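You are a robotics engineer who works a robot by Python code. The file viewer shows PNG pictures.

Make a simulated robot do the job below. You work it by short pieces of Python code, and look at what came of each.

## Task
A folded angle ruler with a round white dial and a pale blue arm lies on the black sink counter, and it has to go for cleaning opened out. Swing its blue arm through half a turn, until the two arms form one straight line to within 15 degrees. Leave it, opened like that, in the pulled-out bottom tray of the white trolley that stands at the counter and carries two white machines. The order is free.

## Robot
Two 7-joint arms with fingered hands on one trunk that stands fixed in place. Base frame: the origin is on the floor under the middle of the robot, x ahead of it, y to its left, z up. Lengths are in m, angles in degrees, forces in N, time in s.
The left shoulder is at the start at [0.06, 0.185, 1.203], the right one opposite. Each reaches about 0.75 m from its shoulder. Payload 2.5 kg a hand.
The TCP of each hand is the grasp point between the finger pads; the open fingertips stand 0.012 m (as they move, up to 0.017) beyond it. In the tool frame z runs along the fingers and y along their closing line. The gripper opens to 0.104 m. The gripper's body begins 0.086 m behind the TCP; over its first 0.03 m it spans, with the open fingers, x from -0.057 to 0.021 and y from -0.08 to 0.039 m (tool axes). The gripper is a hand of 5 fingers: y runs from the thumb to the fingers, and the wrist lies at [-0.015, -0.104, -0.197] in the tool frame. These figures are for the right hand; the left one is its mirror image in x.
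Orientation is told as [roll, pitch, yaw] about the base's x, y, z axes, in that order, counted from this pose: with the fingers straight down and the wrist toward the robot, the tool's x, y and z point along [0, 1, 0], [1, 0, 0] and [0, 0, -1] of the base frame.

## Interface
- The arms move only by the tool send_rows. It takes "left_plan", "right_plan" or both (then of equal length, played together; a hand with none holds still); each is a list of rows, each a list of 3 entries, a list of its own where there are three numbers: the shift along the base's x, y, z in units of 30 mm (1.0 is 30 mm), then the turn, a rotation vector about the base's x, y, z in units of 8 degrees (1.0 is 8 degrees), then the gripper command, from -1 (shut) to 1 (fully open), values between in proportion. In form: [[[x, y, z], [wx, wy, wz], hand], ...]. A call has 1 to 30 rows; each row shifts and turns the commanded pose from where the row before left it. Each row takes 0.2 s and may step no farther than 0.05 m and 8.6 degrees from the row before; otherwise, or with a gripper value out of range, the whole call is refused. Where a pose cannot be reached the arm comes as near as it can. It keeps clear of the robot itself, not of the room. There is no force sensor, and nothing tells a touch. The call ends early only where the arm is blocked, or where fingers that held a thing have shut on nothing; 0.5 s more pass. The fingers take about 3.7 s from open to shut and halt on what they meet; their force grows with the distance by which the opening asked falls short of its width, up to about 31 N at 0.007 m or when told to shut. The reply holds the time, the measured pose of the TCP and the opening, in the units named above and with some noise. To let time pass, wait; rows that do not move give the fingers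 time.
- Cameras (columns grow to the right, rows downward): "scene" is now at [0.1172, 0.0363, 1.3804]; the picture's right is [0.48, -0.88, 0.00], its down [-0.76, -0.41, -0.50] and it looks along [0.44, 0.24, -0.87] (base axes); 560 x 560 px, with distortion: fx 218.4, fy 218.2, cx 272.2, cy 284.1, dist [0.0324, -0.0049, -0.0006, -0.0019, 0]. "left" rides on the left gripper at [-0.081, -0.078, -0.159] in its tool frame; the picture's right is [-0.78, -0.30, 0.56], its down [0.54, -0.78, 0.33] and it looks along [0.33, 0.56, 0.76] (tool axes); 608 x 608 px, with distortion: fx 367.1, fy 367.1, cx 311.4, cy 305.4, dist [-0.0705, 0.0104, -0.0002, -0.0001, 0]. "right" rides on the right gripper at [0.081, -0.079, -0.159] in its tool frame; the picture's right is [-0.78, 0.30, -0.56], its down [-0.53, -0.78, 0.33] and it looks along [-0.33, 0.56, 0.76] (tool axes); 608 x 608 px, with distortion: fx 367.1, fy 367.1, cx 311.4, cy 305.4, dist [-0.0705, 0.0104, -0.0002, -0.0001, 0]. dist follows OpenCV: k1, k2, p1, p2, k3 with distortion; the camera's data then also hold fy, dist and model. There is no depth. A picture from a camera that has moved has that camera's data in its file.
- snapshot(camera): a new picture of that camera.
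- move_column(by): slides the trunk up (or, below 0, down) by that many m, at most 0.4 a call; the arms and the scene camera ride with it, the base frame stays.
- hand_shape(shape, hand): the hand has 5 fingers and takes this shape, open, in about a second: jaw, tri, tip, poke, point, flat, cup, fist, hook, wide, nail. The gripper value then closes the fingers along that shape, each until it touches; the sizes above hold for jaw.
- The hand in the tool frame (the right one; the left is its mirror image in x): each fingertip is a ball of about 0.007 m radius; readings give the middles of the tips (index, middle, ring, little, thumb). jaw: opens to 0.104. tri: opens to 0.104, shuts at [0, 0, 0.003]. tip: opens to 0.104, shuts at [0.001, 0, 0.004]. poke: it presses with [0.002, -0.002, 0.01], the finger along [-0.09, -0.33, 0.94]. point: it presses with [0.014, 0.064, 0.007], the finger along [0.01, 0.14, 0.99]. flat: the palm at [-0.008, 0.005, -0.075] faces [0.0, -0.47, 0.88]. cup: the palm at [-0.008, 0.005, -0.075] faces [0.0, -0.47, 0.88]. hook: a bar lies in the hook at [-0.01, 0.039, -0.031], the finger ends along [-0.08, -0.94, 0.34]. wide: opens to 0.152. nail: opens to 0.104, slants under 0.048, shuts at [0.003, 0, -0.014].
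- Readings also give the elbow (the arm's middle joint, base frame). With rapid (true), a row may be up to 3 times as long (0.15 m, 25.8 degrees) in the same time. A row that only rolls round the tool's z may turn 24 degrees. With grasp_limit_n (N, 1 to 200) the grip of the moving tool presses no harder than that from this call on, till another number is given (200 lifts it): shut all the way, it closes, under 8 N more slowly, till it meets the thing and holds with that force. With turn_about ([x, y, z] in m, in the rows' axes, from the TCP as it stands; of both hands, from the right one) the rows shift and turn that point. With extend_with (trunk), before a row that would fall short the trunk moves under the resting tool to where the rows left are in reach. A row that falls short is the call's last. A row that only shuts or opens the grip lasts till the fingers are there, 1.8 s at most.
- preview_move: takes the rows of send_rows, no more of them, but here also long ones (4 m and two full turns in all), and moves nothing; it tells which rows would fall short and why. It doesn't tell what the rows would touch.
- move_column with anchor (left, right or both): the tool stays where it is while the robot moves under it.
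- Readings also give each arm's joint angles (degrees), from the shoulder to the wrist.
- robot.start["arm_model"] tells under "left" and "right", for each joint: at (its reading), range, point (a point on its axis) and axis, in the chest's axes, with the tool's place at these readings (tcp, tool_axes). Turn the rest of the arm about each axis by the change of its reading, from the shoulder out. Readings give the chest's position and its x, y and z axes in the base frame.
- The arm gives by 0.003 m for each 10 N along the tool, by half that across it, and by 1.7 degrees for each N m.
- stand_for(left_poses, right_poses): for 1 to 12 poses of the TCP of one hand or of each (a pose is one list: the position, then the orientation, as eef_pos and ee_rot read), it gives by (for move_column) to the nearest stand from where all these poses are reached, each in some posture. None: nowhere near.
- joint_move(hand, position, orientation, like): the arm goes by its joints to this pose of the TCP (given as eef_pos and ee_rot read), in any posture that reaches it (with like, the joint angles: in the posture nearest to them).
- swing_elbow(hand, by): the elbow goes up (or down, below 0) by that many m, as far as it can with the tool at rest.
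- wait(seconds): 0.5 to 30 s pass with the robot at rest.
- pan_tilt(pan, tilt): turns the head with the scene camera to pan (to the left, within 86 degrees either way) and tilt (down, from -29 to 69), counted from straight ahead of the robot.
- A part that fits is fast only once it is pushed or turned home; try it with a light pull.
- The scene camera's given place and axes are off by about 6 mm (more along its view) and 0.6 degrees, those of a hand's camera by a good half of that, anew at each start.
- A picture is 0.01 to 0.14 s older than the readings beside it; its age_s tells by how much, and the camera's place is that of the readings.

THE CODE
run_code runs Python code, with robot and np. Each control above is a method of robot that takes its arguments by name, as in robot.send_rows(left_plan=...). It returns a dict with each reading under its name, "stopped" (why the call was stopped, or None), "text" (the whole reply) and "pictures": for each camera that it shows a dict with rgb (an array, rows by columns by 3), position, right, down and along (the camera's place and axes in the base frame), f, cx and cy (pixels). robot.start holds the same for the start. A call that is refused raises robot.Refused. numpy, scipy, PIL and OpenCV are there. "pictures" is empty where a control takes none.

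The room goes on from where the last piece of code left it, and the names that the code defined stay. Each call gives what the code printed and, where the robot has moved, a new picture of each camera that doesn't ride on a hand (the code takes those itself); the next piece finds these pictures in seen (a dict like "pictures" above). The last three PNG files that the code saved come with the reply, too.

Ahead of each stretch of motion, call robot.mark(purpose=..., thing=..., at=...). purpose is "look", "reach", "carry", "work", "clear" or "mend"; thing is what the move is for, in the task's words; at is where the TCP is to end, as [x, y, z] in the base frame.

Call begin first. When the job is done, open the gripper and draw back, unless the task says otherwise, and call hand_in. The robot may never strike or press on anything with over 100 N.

Request:
begin()

```text
The code runs in /workdir/runs/start0.
t: 0.0
left_eef_pos: [0.3604, 0.3511, 1.1886]
left_ee_rot: [-0.2, 0.1, 0.0]
left_finger_gap: 0.1035
left_shape: jaw
left_fingertips: [[-0.0056, 0.0571, 0.003], [0.0111, 0.0593, 0.0044], [0.0277, 0.0593, -0.0002], [0.0432, 0.0565, -0.019], [0.001, -0.0582, 0.0019]]
left_joint angles: [33.5, 105.5, -0.4, 113.7, 102.7, -80.1, 23.0]
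left_elbow: [0.0354, 0.4459, 1.276]
right_eef_pos: [0.521, -0.005, 1.1571]
right_ee_rot: [-0.1, 0.1, 0.0]
right_finger_gap: 0.1035
right_shape: jaw
right_fingertips: [[0.0062, 0.0577, 0.0032], [-0.0106, 0.0589, 0.0036], [-0.0278, 0.0593, -0.0008], [-0.0433, 0.057, -0.0191], [0.0006, -0.0591, 0.0016]]
right_joint angles: [100.1, 15.8, -71.2, 84.2, -117.1, 97.1, -117.7]
right_elbow: [0.3174, -0.2411, 1.2555]
trunk travel left (down, up): [-0.758, 0.092]
chest position: [0.0019, 0.0026, 1.2031]
chest axes: [[1.0, 0.0, -0.0032], [0.0, 1.0, -0.0018], [0.0032, 0.0018, 1.0]]
head pan, tilt: [28.4, 59.7]
at 0 s; pictures: scene
```

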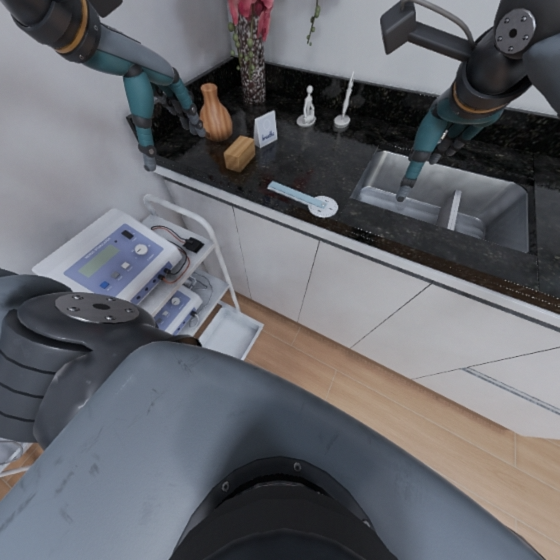

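```python
import cv2, json
from PIL import Image
print({k:(v if k not in('pictures','text') else '...') for k,v in robot.start.items()})
P={}
for c in ['scene','left','right']:
    r=robot.snapshot(camera=c)
    P[c]=r['pictures'][c]
    print(c,{k:v for k,v in P[c].items() if k!='rgb'})
def save(rgb,name,box=None,s=1):
    im=Image.fromarray(rgb)
    if box: im=im.crop(box)
    if s!=1: im=im.resize((int(im.width*s),int(im.height*s)),Image.BICUBIC)
    im.save(name)
save(P['scene']['rgb'],'s.png',(130,50,410,380),3.5)
save(P['left']['rgb'],'l.png',None,1.6)
save(P['right']['rgb'],'r.png',None,1.6)
```

```text
{'stopped': None, 'text': '...', 't': 0.0, 'left_eef_pos': [0.3604, 0.3511, 1.1886], 'left_ee_rot': [-0.2, 0.1, 0.0], 'left_finger_gap': 0.1035, 'left_shape': 'jaw', 'left_fingertips': [[-0.0056, 0.0571, 0.003], [0.0111, 0.0593, 0.0044], [0.0277, 0.0593, -0.0002], [0.0432, 0.0565, -0.019], [0.001, -0.0582, 0.0019]], 'left_joint angles': [33.5, 105.5, -0.4, 113.7, 102.7, -80.1, 23.0], 'left_elbow': [0.0354, 0.4459, 1.276], 'right_eef_pos': [0.521, -0.005, 1.1571], 'right_ee_rot': [-0.1, 0.1, 0.0], 'right_finger_gap': 0.1035, 'right_shape': 'jaw', 'right_fingertips': [[0.0062, 0.0577, 0.0032], [-0.0106, 0.0589, 0.0036], [-0.0278, 0.0593, -0.0008], [-0.0433, 0.057, -0.0191], [0.0006, -0.0591, 0.0016]], 'right_joint angles': [100.1, 15.8, -71.2, 84.2, -117.1, 97.1, -117.7], 'right_elbow': [0.3174, -0.2411, 1.2555], 'trunk travel left (down, up)': [-0.758, 0.092], 'chest position': [0.0019, 0.0026, 1.2031], 'chest axes': [[1.0, 0.0, -0.0032], [0.0, 1.0, -0.0018], [0.0032, 0.0018, 1.0]], 'head pan, tilt': [28.4, 59.7], 'pictures': '...', 'arm_model': {'left': {'at': [33.52, 105.51, -0.41, 113.71, 102.66, -80.15, 23.02], 'range': [[-66.0, 170.0], [-23.0, 147.0], [-147.0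, 147.0], [2.0, 144.0], [-164.0, 164.0], [-115.0, 115.0], [-172.0, 172.0]], 'point': [[0.0561, 0.1227, 0.0004], [0.0561, 0.1829, 0.0005], [0.0441, 0.2609, 0.0186], [0.0327, 0.4429, 0.072], [0.1041, 0.429, 0.1142], [0.2471, 0.362, 0.1857], [0.2804, 0.3621, 0.142]], 'axis': [[0.0, -1.0, -0.0018], [0.8319, -0.001, 0.5549], [0.1484, -0.9632, -0.2242], [0.5287, 0.2688, -0.8051], [-0.8248, 0.3865, -0.4126], [-0.3112, -0.9197, -0.2393], [-0.6061, -0.0019, 0.7954]], 'slides': [False, False, False, False, False, False, False], 'tcp': [0.3526, 0.3475, -0.011], 'tool_axes': [[0.0002, 1.0, 0.0025], [1.0, -0.0002, 0.0054], [0.0054, 0.0025, -1.0]]}, 'right': {'at': [100.07, 15.81, -71.24, 84.15, -117.12, 97.08, -117.68], 'range': [[-66.0, 170.0], [-23.0, 147.0], [-147.0, 147.0], [2.0, 144.0], [-164.0, 164.0], [-115.0, 115.0], [-172.0, 172.0]], 'point': [[0.0561, -0.1269, -0.0001], [0.0561, -0.1871, -0.0002], [0.1328, -0.2092, 0.0137], [0.3157, -0.2425, 0.0532], [0.3579, -0.1782, 0.0869], [0.4085, -0.026, 0.1527], [0.4419, -0.0259, 0.109]], 'axis': [[0.0, -1.0, -0.0018], [0.1781, 0.0017, -0.984], [0.9468, -0.2727, 0.1709], [-0.2549, -0.3111, 0.9156], [0.2919, 0.8779, 0.3796], [-0.7043, 0.4658, -0.5357], [0.6062, 0.002, -0.7953]], 'slides': [False, False, False, False, False, False, False], 'tcp': [0.5141, -0.0105, -0.0439], 'tool_axes': [[0.0001, 1.0, 0.0025], [1.0, -0.0001, 0.0056], [0.0056, 0.0025, -1.0]]}}}
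scene {'position': array([0.1172, 0.0363, 1.3804]), 'right': array([ 0.4755, -0.8797,  0.    ]), 'down': array([-0.7612, -0.4114, -0.5013]), 'along': array([ 0.441 ,  0.2383, -0.8653]), 'f': 218.4, 'cx': 272.2, 'cy': 284.1, 'fy': 218.2, 'dist': array([ 0.0324, -0.0049, -0.0006, -0.0019,  0.    ]), 'model': 'radial', 'age_s': 0.046}
left {'position': array([0.2816, 0.2716, 1.348 ]), 'right': array([-0.2961, -0.7766, -0.5561]), 'down': array([-0.7774,  0.5342, -0.3321]), 'along': array([ 0.555 ,  0.334 , -0.7619]), 'f': 367.1, 'cx': 311.4, 'cy': 305.4, 'fy': 367.1, 'dist': array([-0.0705,  0.0104, -0.0002, -0.0001,  0.    ]), 'model': 'radial', 'age_s': 0.033}
right {'position': array([0.4438, 0.0754, 1.3151]), 'right': array([ 0.2967, -0.7751,  0.5577]), 'down': array([-0.7767, -0.5357, -0.3313]), 'along': array([ 0.5556, -0.3348, -0.761 ]), 'f': 367.1, 'cx': 311.4, 'cy': 305.4, 'fy': 367.1, 'dist': array([-0.0705,  0.0104, -0.0002, -0.0001,  0.    ]), 'model': 'radial', 'age_s': 0.048}
at 0 s; pictures: s.png, l.png, r.png
```

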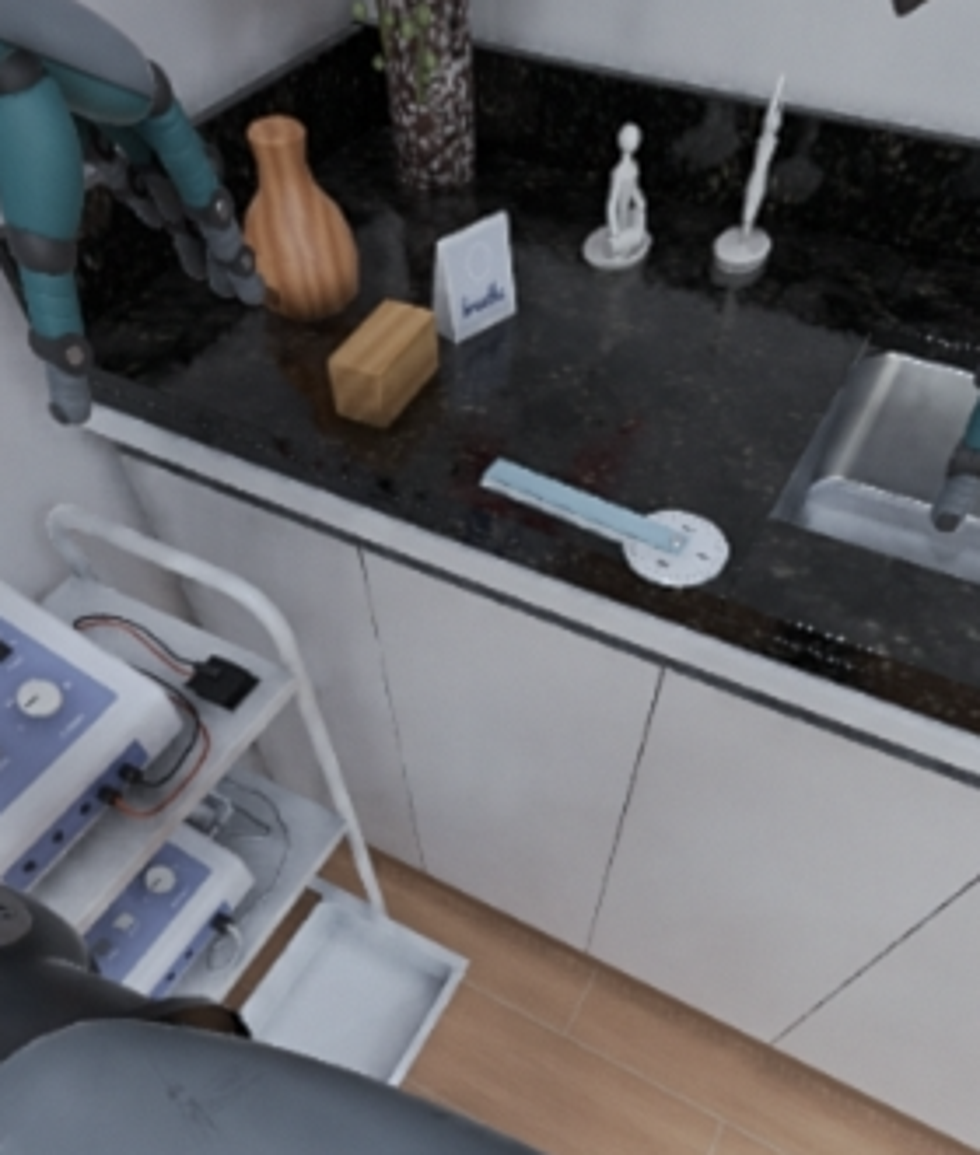

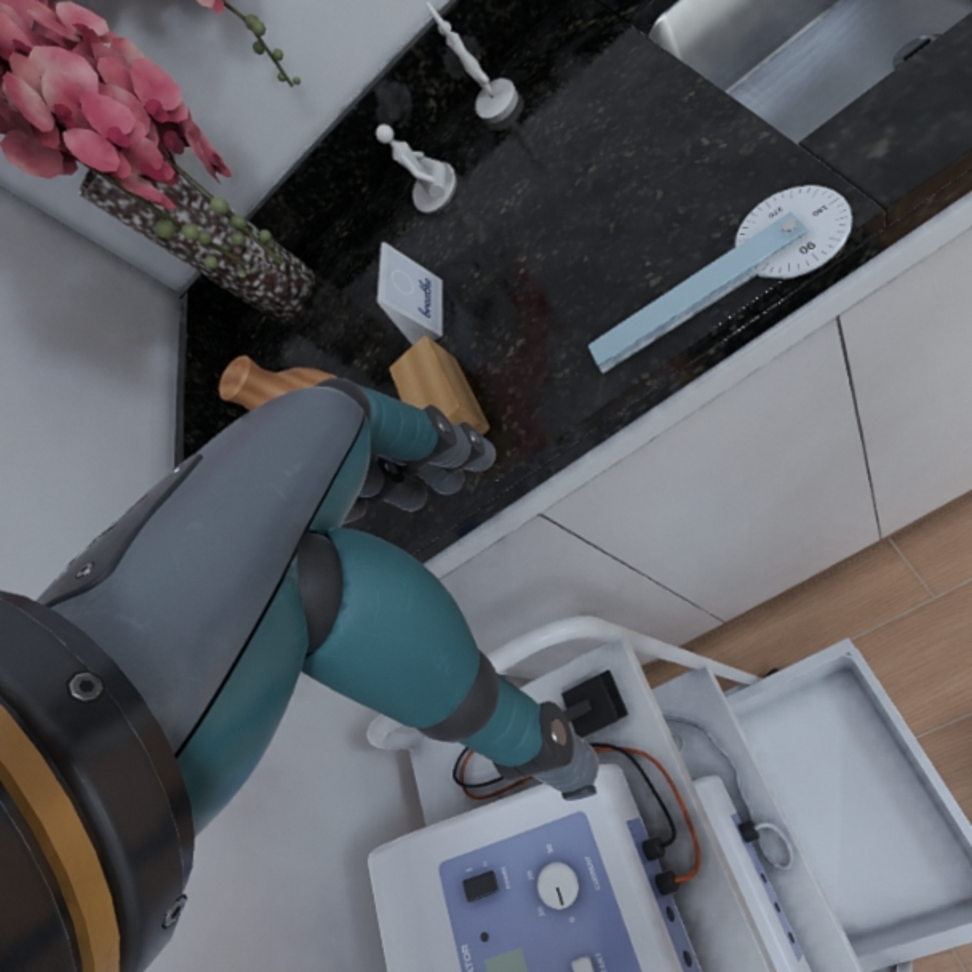

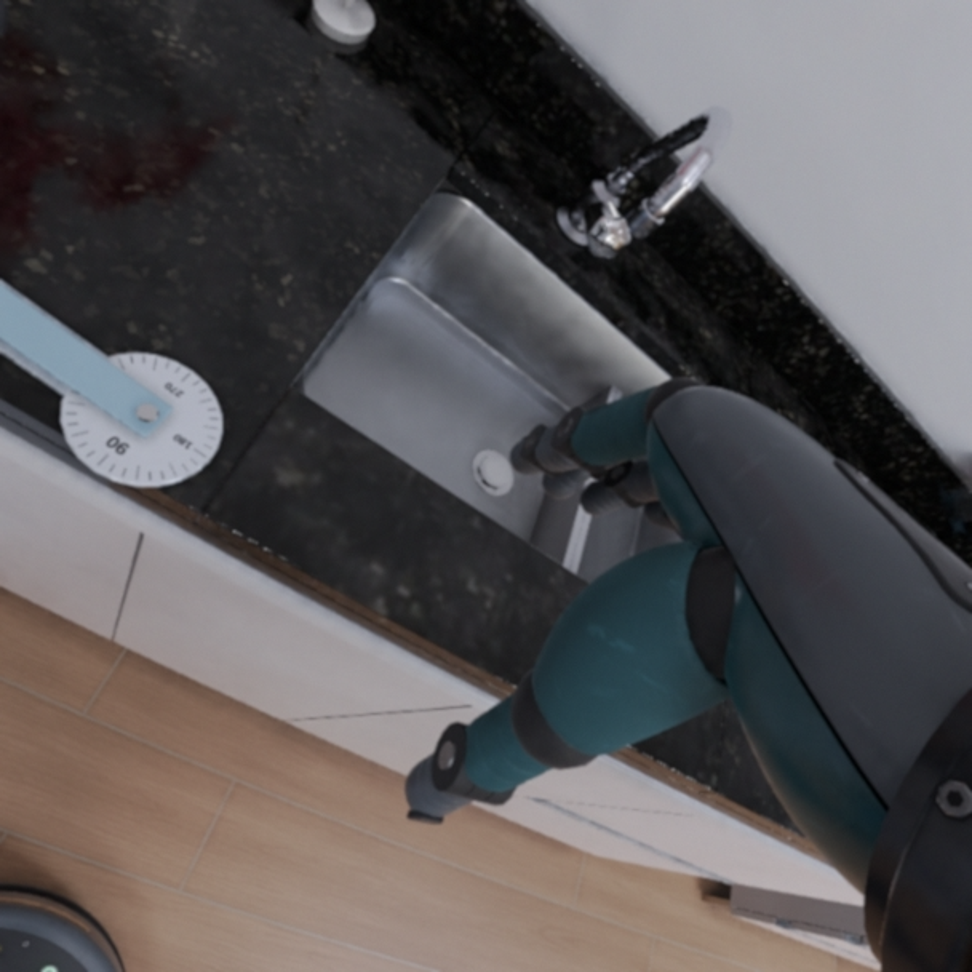

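```python
def ray(p,uv):
    K=np.array([[p['f'],0,p['cx']],[0,p.get('fy',p['f']),p['cy']],[0,0,1]])
    n=cv2.undistortPointsIter(np.array([[uv]],dtype=np.float64),K,np.array(p['dist']),None,None,(3,100,1e-9))[0,0]
    d=n[0]*np.array(p['right'])+n[1]*np.array(p['down'])+np.array(p['along'])
    return np.array(p['position']),d/np.linalg.norm(d)
def proj(p,X):
    X=np.atleast_2d(X).astype(float)-np.array(p['position'])
    R=np.array([p['right'],p['down'],p['along']])
    c=X@R.T
    K=np.array([[p['f'],0,p['cx']],[0,p.get('fy',p['f']),p['cy']],[0,0,1]])
    return cv2.projectPoints(c,np.zeros(3),np.zeros(3),K,np.array(p['dist']))[0][:,0]
def onz(p,uv,z):
    o,d=ray(p,uv); return o+d*(z-o[2])/d[2]
def tri(obs):
    A=np.zeros((3,3));b=np.zeros(3);rs=[]
    for p,uv in obs:
        o,d=ray(p,uv);M=np.eye(3)-np.outer(d,d);A+=M;b+=M@o;rs.append((o,M))
    X=np.linalg.solve(A,b)
    return X,[round(float(np.linalg.norm(M@(X-o))),4) for o,M in rs]
from PIL import ImageDraw
def zoom(p,name,box,s,grid=10,pts=None):
    im=Image.fromarray(p['rgb']).crop(box).resize((int((box[2]-box[0])*s),int((box[3]-box[1])*s)),Image.BICUBIC)
    d=ImageDraw.Draw(im)
    for x in range((box[0]//grid+1)*grid,box[2],grid):
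        X=(x-box[0]+.5)*s; d.line([(X,0),(X,8)],fill='yellow'); d.text((X+2,8),str(x),fill='yellow')
    for y in range((box[1]//grid+1)*grid,box[3],grid):
        Y=(y-box[1]+.5)*s; d.line([(0,Y),(8,Y)],fill='yellow'); d.text((10,Y-5),str(y),fill='yellow')
    if pts is not None:
        for u,v in pts:
            X=(u-box[0]+.5)*s;Y=(v-box[1]+.5)*s
            d.ellipse([X-2,Y-2,X+2,Y+2],fill='red')
    im.save(name)
zoom(P['left'],'l.png',(355,100,545,245),6)
zoom(P['right'],'r.png',(0,165,150,325),7)
zoom(P['scene'],'s.png',(258,170,348,230),12)
```

```text
at 0 s; pictures: l.png, r.png, s.png
```

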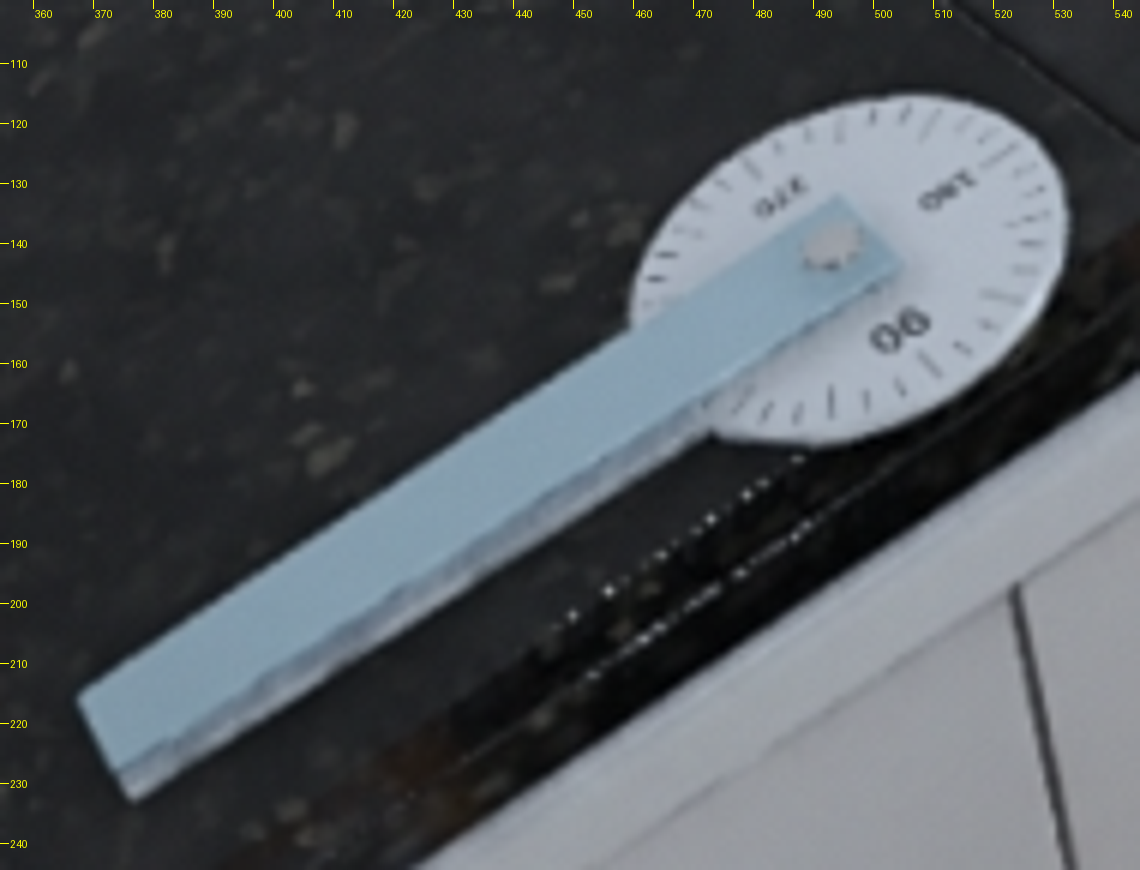

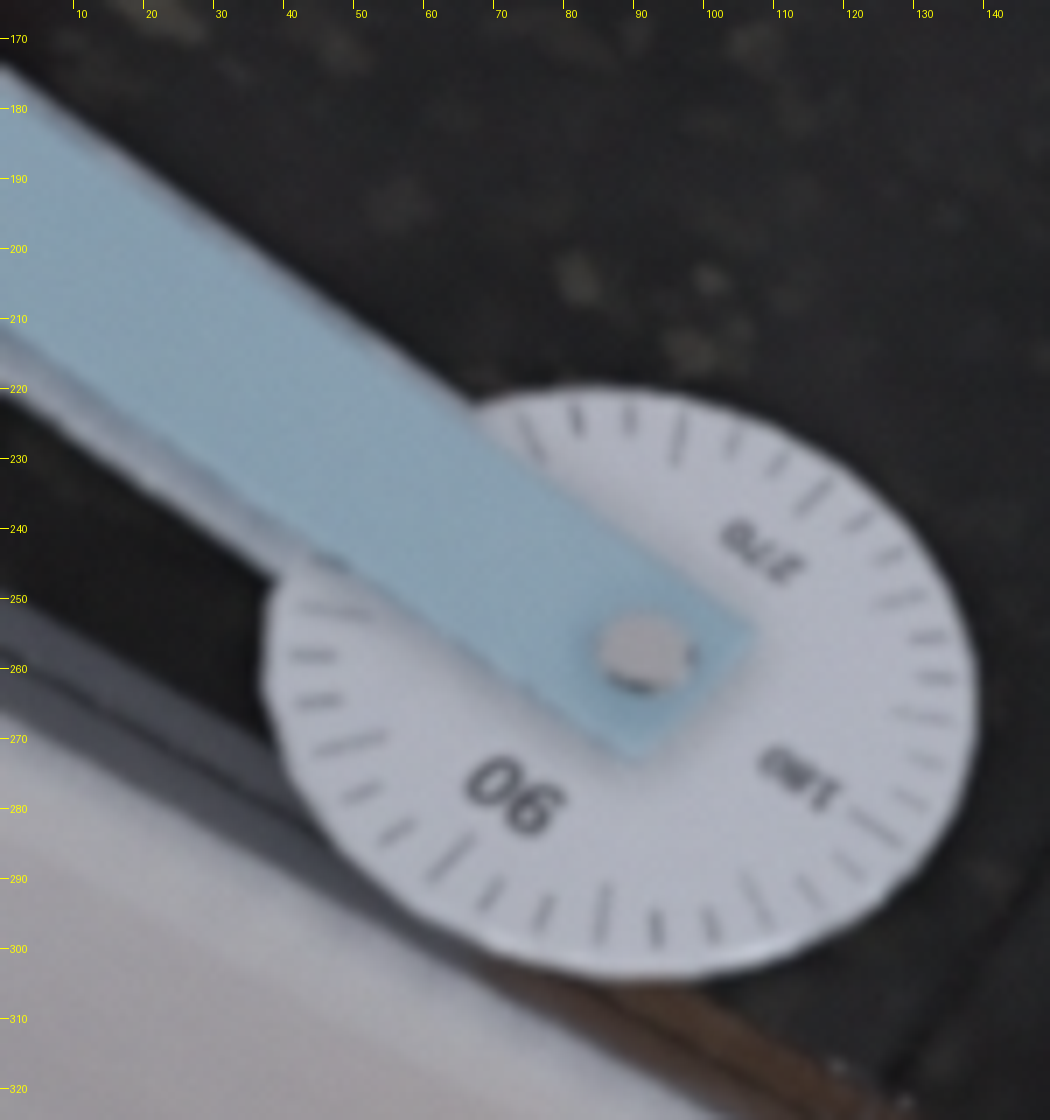

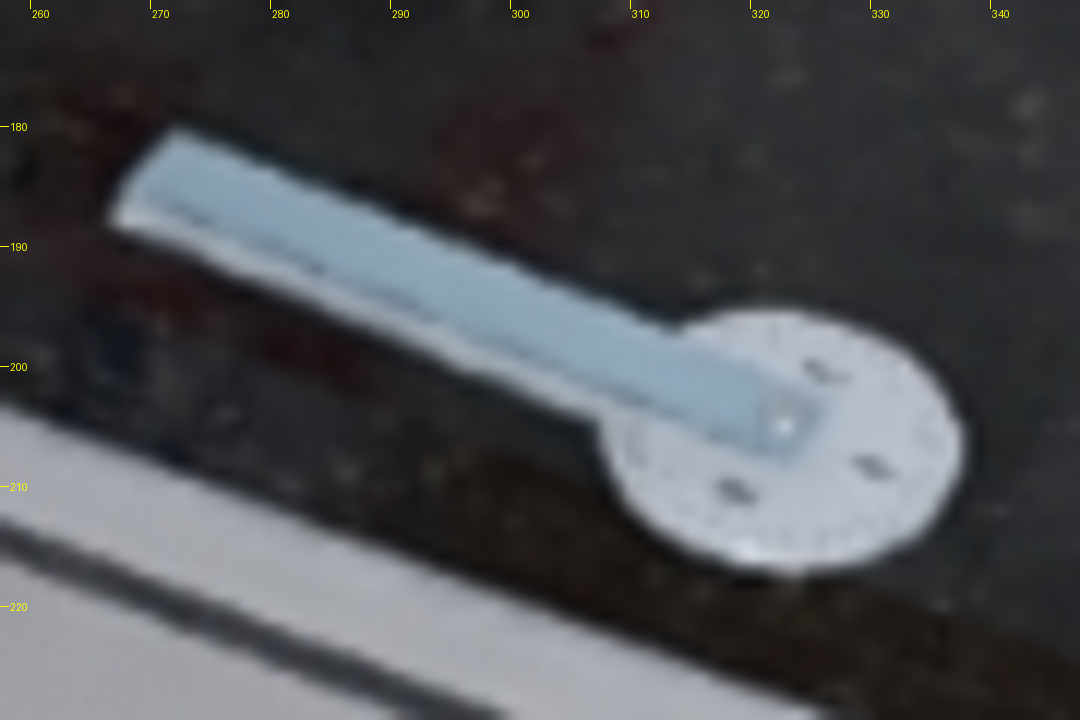

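```python
L=lambda x,y:(355+x/6-.5,100+y/6-.5)
Rr=lambda x,y:(0+x/7-.5,165+y/7-.5)
S=lambda x,y:(258+x/12-.5,170+y/12-.5)
pl,pr,ps=P['left'],P['right'],P['scene']
np.set_printoptions(precision=4,suppress=True)
print('rivet',tri([(pl,L(832,243)),(pr,Rr(643,650))]),tri([(pl,L(832,243)),(pr,Rr(643,650)),(ps,S(785,417))]))
print('90',tri([(pl,L(900,331)),(pr,Rr(515,797))]),tri([(pl,L(900,331)),(pr,Rr(515,797)),(ps,S(737,492))]))
print('180',tri([(pl,L(947,191)),(pr,Rr(800,780))]),tri([(pl,L(947,191)),(pr,Rr(800,780)),(ps,S(872,467))]))
print('270',tri([(pl,L(781,197)),(pr,Rr(762,552))]))
print('blue c1',tri([(pl,L(838,193)),(pr,Rr(760,630))]))
print('blue c2',tri([(pl,L(903,262)),(pr,Rr(637,762))]))
print('junction',tri([(pl,L(712,436)),(pr,Rr(277,580))]))
for z in (0.89,0.9,0.91):
    print(z,[onz(pl,L(*q),z) for q in [(77,697),(118,773),(134,803)]])
print('end1',tri([(pl,L(77,697)),(ps,S(175,127))]),'end white',tri([(pl,L(134,803)),(ps,S(108,222))]))
```

```text
rivet (array([0.5948, 0.1434, 0.9818]), [0.0009, 0.0009]) (array([0.5937, 0.1432, 0.9851]), [0.0016, 0.0015, 0.0018])
90 (array([0.5719, 0.1447, 0.9762]), [0.0011, 0.0011]) (array([0.5705, 0.1445, 0.9811]), [0.0023, 0.002, 0.0025])
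180 (array([0.5939, 0.1203, 0.9752]), [0.0012, 0.0012]) (array([0.5916, 0.1209, 0.9812]), [0.0022, 0.0024, 0.0024])
270 (array([0.6183, 0.1413, 0.9754]), [0.0006, 0.0006])
blue c1 (array([0.6071, 0.1349, 0.9786]), [0.0009, 0.0009])
blue c2 (array([0.5831, 0.1362, 0.9785]), [0.0012, 0.0012])
junction (array([0.5803, 0.1812, 0.9737]), [0.0002, 0.0002])
0.89 [array([0.7009, 0.3216, 0.89  ]), array([0.6702, 0.3227, 0.89  ]), array([0.6587, 0.3231, 0.89  ])]
0.9 [array([0.6917, 0.3206, 0.9   ]), array([0.6617, 0.3216, 0.9   ]), array([0.6504, 0.322 , 0.9   ])]
0.91 [array([0.6826, 0.3195, 0.91  ]), array([0.6533, 0.3204, 0.91  ]), array([0.6422, 0.3209, 0.91  ])]
end1 (array([0.6196, 0.3104, 0.9829]), [0.0031, 0.0031]) end white (array([0.5909, 0.3125, 0.9759]), [0.0025, 0.0025])
at 0 s; pictures: none, as the robot has not moved
```

```python
def ortho(p,z,xr,yr,res=0.0005,name=None,grid=0.05,pts=None):
    xs=np.arange(xr[1],xr[0],-res); ys=np.arange(yr[1],yr[0],-res)
    X,Y=np.meshgrid(xs,ys,indexing='ij')
    W=np.stack([X.ravel(),Y.ravel(),np.full(X.size,z)],1)
    C=(W-p['position'])@np.array([p['right'],p['down'],p['along']]).T
    x=C[:,0]/C[:,2];y=C[:,1]/C[:,2];r2=x*x+y*y
    k1,k2,p1,p2,k3=p['dist'];f=1+k1*r2+k2*r2*r2
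    u=p['f']*(x*f+2*p1*x*y+p2*(r2+2*x*x))+p['cx'];v=p['fy']*(y*f+p1*(r2+2*y*y)+2*p2*x*y)+p['cy']
    bad=(C[:,2]<=0)|(r2>4);u[bad]=-10
    im=cv2.remap(p['rgb'],u.reshape(X.shape).astype(np.float32),v.reshape(X.shape).astype(np.float32),cv2.INTER_CUBIC)
    if name:
        I=Image.fromarray(im);d=ImageDraw.Draw(I,'RGBA')
        for gx in np.arange(np.ceil(xr[0]/grid)*grid,xr[1],grid):
            r=(xr[1]-gx)/res;d.line([(0,r),(I.width,r)],fill=(255,255,0,70));d.text((2,r),'%.2f'%gx,fill='yellow')
        for gy in np.arange(np.ceil(yr[0]/grid)*grid,yr[1],grid):
            c=(yr[1]-gy)/res;d.line([(c,0),(c,I.height)],fill=(255,255,0,70));d.text((c+2,2),'%.2f'%gy,fill='yellow')
        if pts is not None:
            for q in pts:
                r=(xr[1]-q[0])/res;c=(yr[1]-q[1])/res;d.ellipse([c-2,r-2,c+2,r+2],fill='red')
        I.save(name)
    return im
ortho(pl,0.975,(0.45,0.95),(-0.1,0.55),0.0006,'l.png');
ortho(pr,0.975,(0.45,0.95),(-0.25,0.4),0.0006,'r.png');
ortho(ps,0.975,(0.35,1.15),(-0.4,0.8),0.001,'s.png');
```

```text
at 0 s; pictures: l.png, r.png, s.png
```

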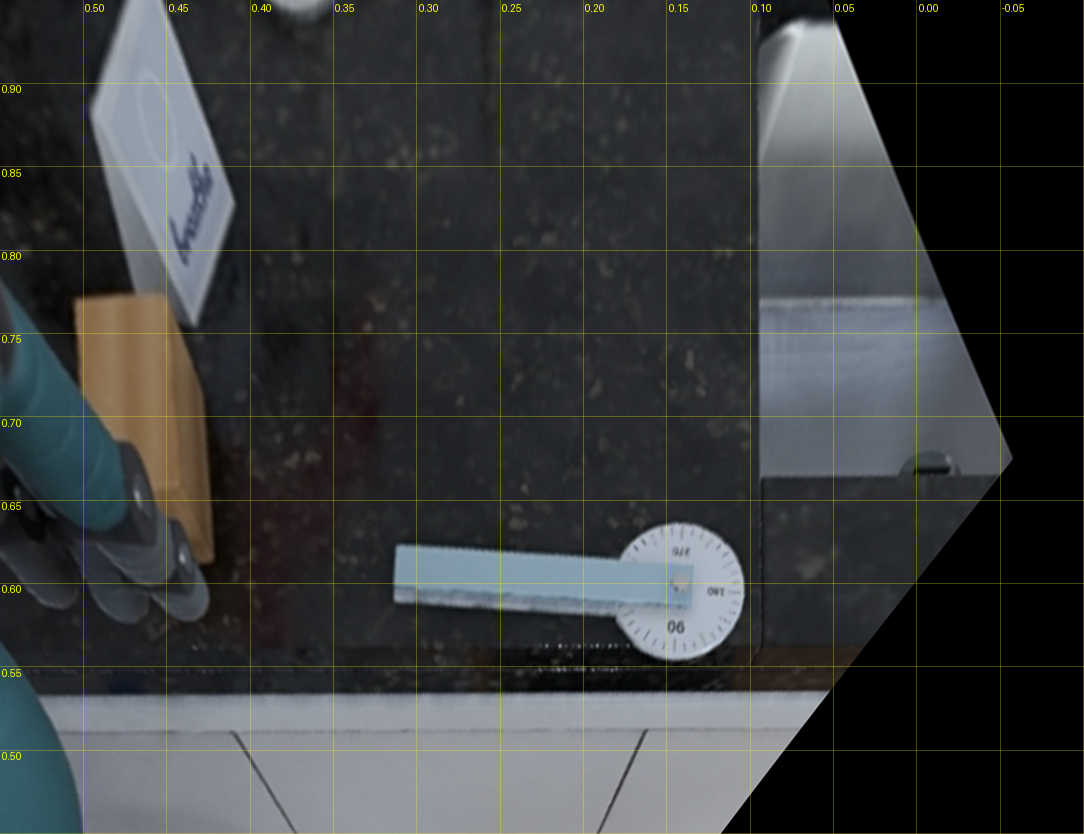

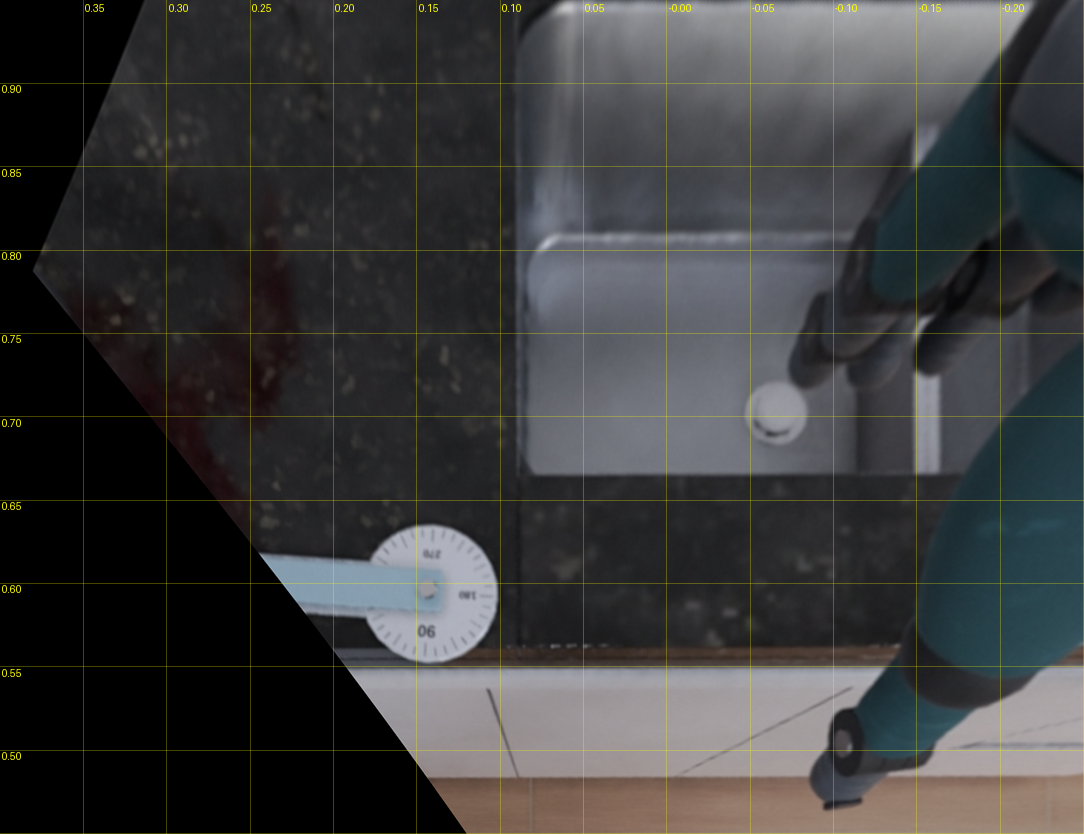

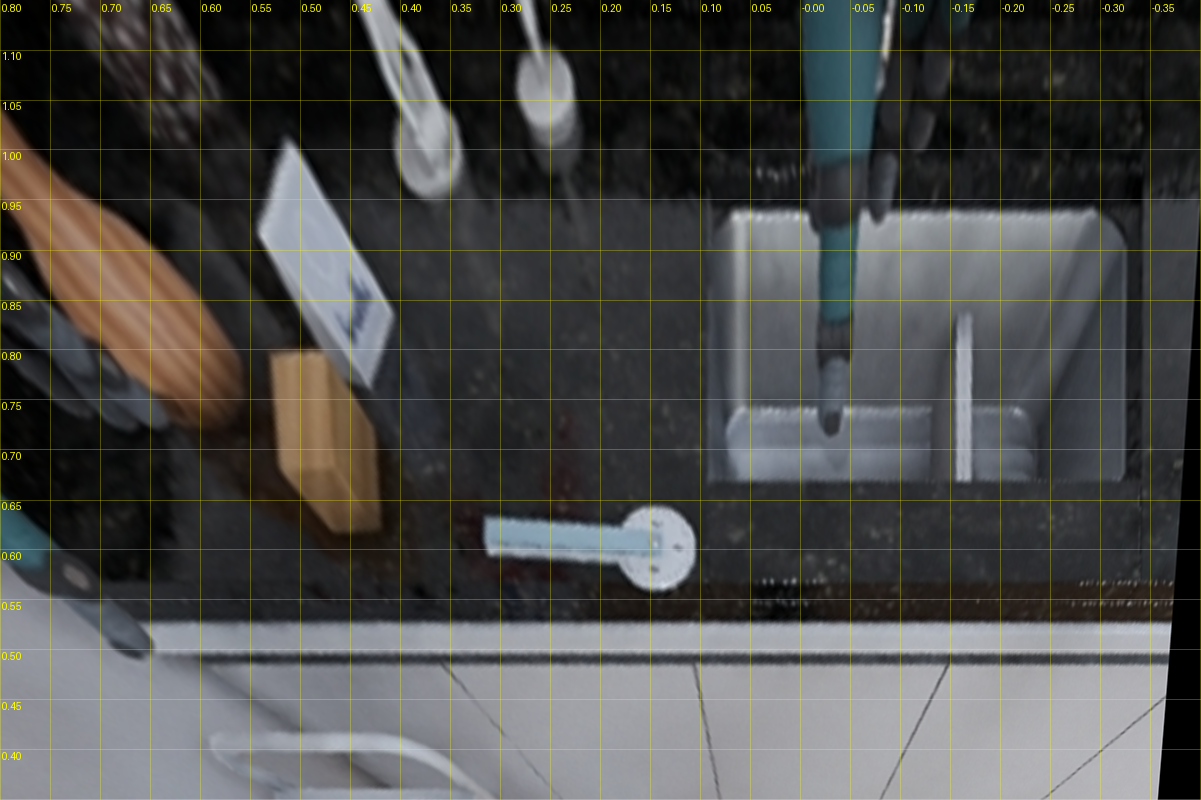

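```python
zoom(pl,'l.png',(340,370,608,608),4,20)
zoom(ps,'s.png',(130,180,290,380),5.5,20)
```

```text
at 0 s; pictures: l.png, s.png
```

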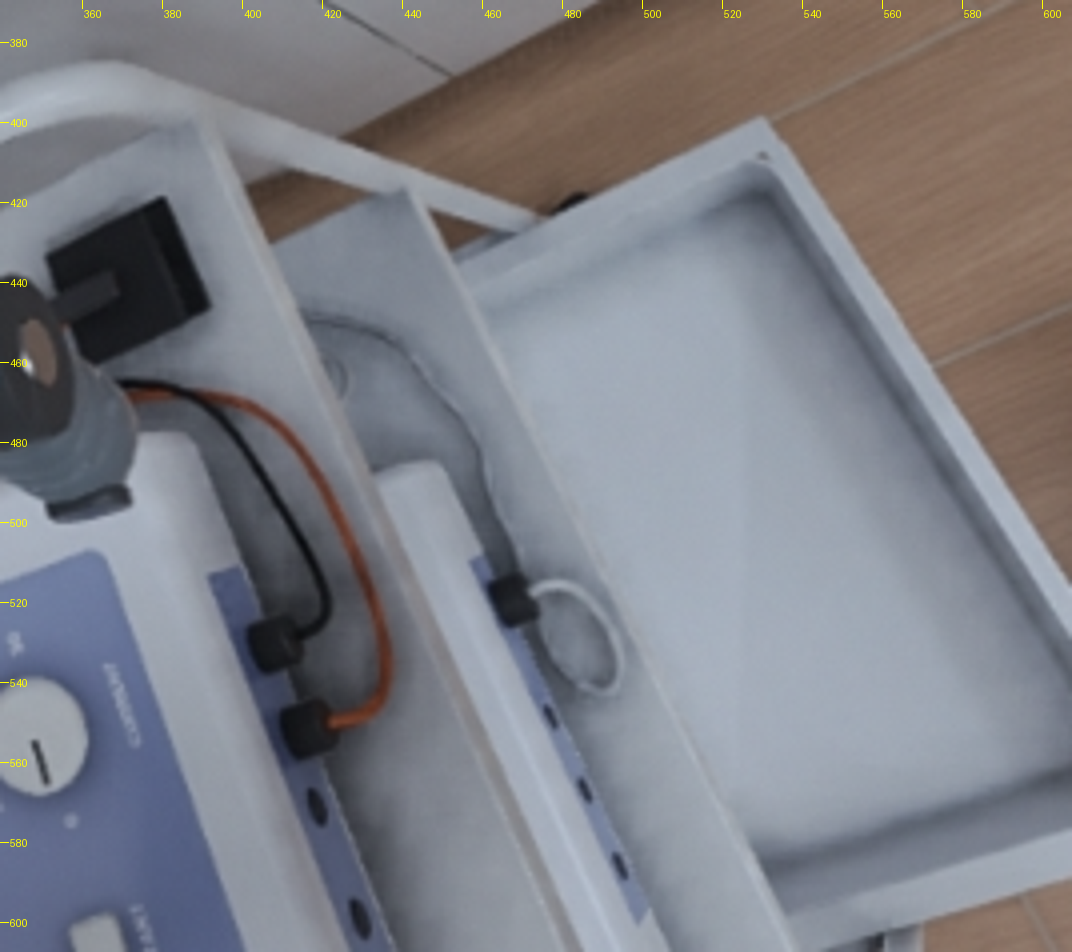

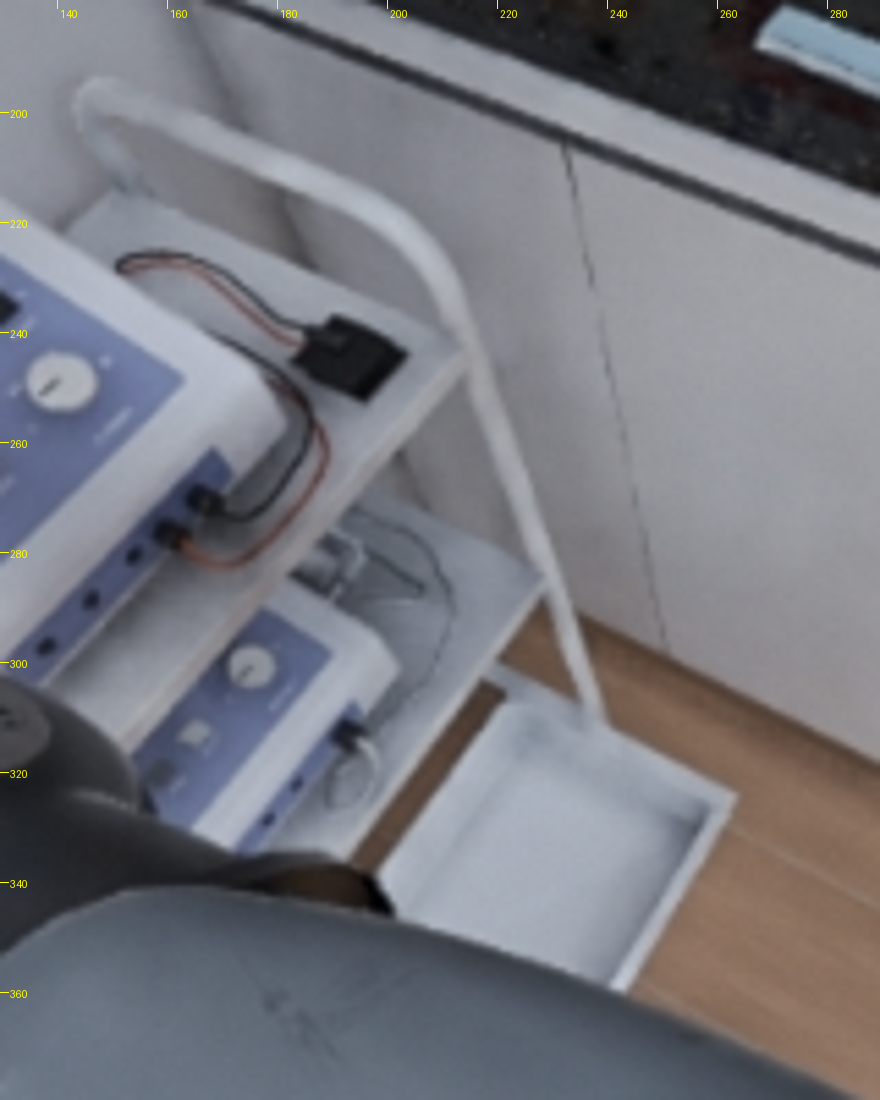

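```python
L=lambda x,y:(340+x/4-.5,370+y/4-.5)
S=lambda x,y:(130+x/5.5-.5,180+y/5.5-.5)
print('tray corner',tri([(pl,L(763,116)),(ps,S(738,795))]))
print('tray inner corner',tri([(pl,L(762,165)),(ps,S(718,802))]))
print('mid shelf corner',tri([(pl,L(408,188)),(ps,S(543,572))]))
print('top shelf corner',tri([(pl,L(195,118)),(ps,S(464,345))]))
print('knob',tri([(pl,L(38,735)),(ps,S(60,380))]))
print('plug',tri([(pl,L(513,598)),(ps,S(349,735))]))
print('plug',tri([(pl,L(275,643)),(ps,S(203,499))]))
print('plug',tri([(pl,L(308,729)),(ps,S(168,535))]))
```

```text
tray corner (array([0.4378, 0.2655, 0.2828]), [0.0052, 0.0052])
tray inner corner (array([0.4143, 0.2784, 0.2991]), [0.0102, 0.0102])
mid shelf corner (array([0.438 , 0.428 , 0.5731]), [0.0049, 0.0049])
top shelf corner (array([0.4436, 0.4347, 0.8274]), [0.0049, 0.0049])
knob (array([0.2769, 0.5184, 0.9266]), [0.0041, 0.0041])
plug (array([0.2569, 0.465 , 0.5895]), [0.0049, 0.0049])
plug (array([0.2774, 0.4689, 0.8589]), [0.0044, 0.0044])
plug (array([0.2529, 0.4698, 0.8579]), [0.004, 0.004])
at 0 s; pictures: none, as the robot has not moved
```

```python
ortho(pl,0.29,(-0.1,0.6),(0.1,0.8),0.0008,'l.png');
ortho(ps,0.29,(-0.1,0.6),(0.1,0.8),0.0008,'s.png');
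```

```text
at 0 s; pictures: l.png, s.png
```

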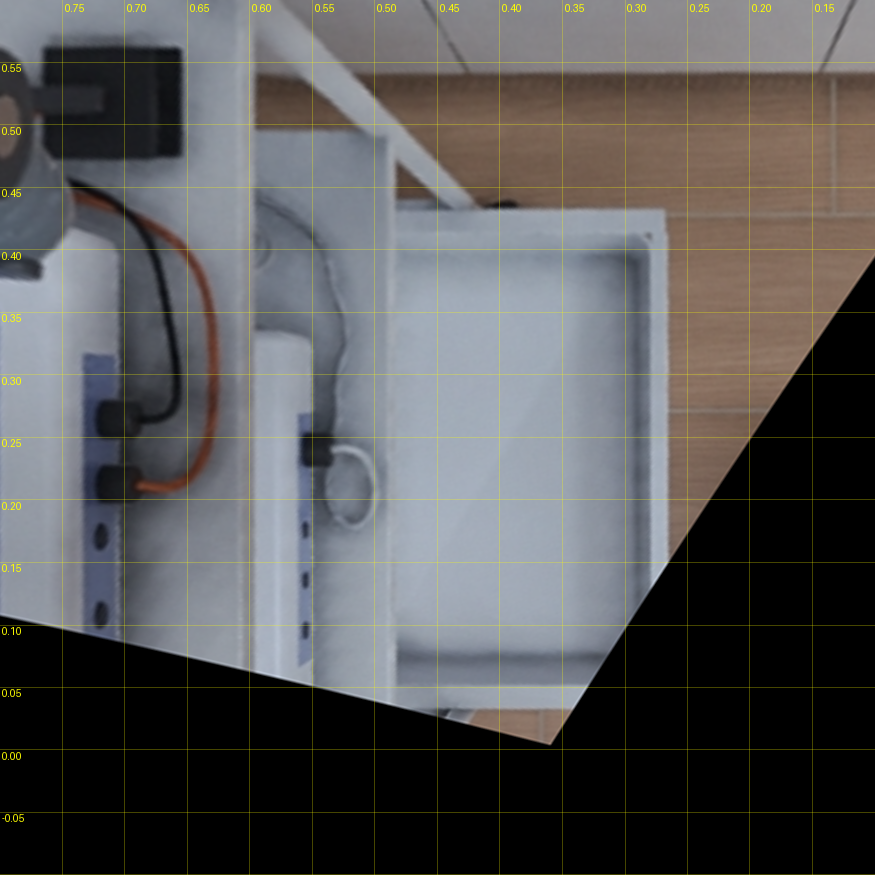

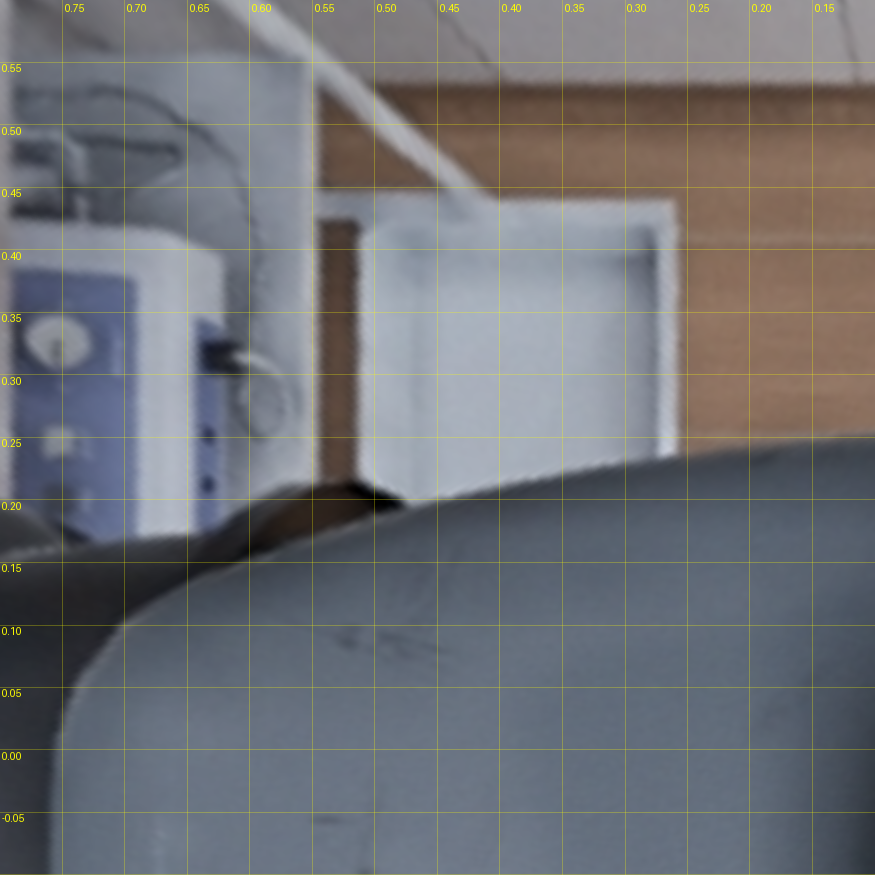

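```python
zoom(pl,'l.png',(200,230,400,520),4,20)
zoom(pr,'r.png',(240,230,440,530),4,20)
from scipy.spatial.transform import Rotation as Rot
R0=np.array([[0,1,0],[1,0,0],[0,0,-1.]]).T
def Rof(rpy): return Rot.from_euler('xyz',rpy,degrees=True).as_matrix()@R0
def rpyof(R): return Rot.from_matrix(R@R0.T).as_euler('xyz',degrees=True)
AM=robot.start['arm_model']
def fk(h,q,chest=(0.0019,0.0026,1.2031),cax=None):
    m=AM[h]; cax=np.array(robot.start['chest axes'] if cax is None else cax).T
    R=np.eye(3);t=np.zeros(3);pts=[]
    for i in range(7):
        a=np.array(m['axis'][i]);a/=np.linalg.norm(a);p=np.array(m['point'][i])
        pts.append(R@p+t)
        Ri=Rot.from_rotvec(a*np.radians(q[i]-m['at'][i])).as_matrix()
        t=R@(p-Ri@p)+t;R=R@Ri
    tcp=R@np.array(m['tcp'])+t;Rt=R@np.array(m['tool_axes']).T
    return cax@tcp+chest,cax@Rt,np.array(pts)@cax.T+chest
for h in('left','right'):
    print(fk(h,robot.start[h+'_joint angles']))
import inspect
print([m for m in dir(robot) if not m.startswith('_')])
print(robot.preview_move(left_plan=[[[5,-3,-4],[0,0,0],1]])['text'])
```

```text
(array([0.3546, 0.3499, 1.1904]), array([[ 0.001 ,  1.    ,  0.0026],
       [ 1.    , -0.001 , -0.0002],
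       [-0.0002,  0.0026, -1.    ]]), array([[0.058 , 0.1253, 1.2031],
       [0.058 , 0.1855, 1.2031],
       [0.0461, 0.2635, 1.2211],
       [0.0349, 0.4456, 1.2742],
       [0.1064, 0.4318, 1.3162],
       [0.2497, 0.365 , 1.3873],
       [0.2828, 0.3649, 1.3435]]))
(array([ 0.5156, -0.0077,  1.158 ]), array([[-0.0012,  1.    ,  0.0029],
       [ 1.    ,  0.0012,  0.0008],
       [ 0.0008,  0.0029, -1.    ]]), array([[ 0.058 , -0.1243,  1.203 ],
       [ 0.058 , -0.1845,  1.2031],
       [ 0.1347, -0.2066,  1.2168],
       [ 0.3177, -0.2398,  1.2559],
       [ 0.36  , -0.1754,  1.2894],
       [ 0.4105, -0.023 ,  1.3549],
       [ 0.4438, -0.023 ,  1.3111]]))
['Refused', 'start']
every row is in reach
left fingertips at the last pose, as now bent (base frame): [[0.567, 0.255, 1.066], [0.568, 0.272, 1.065], [0.569, 0.289, 1.069], [0.566, 0.304, 1.088], [0.45, 0.261, 1.067]]
at 0 s; pictures: scene, l.png, r.png
```

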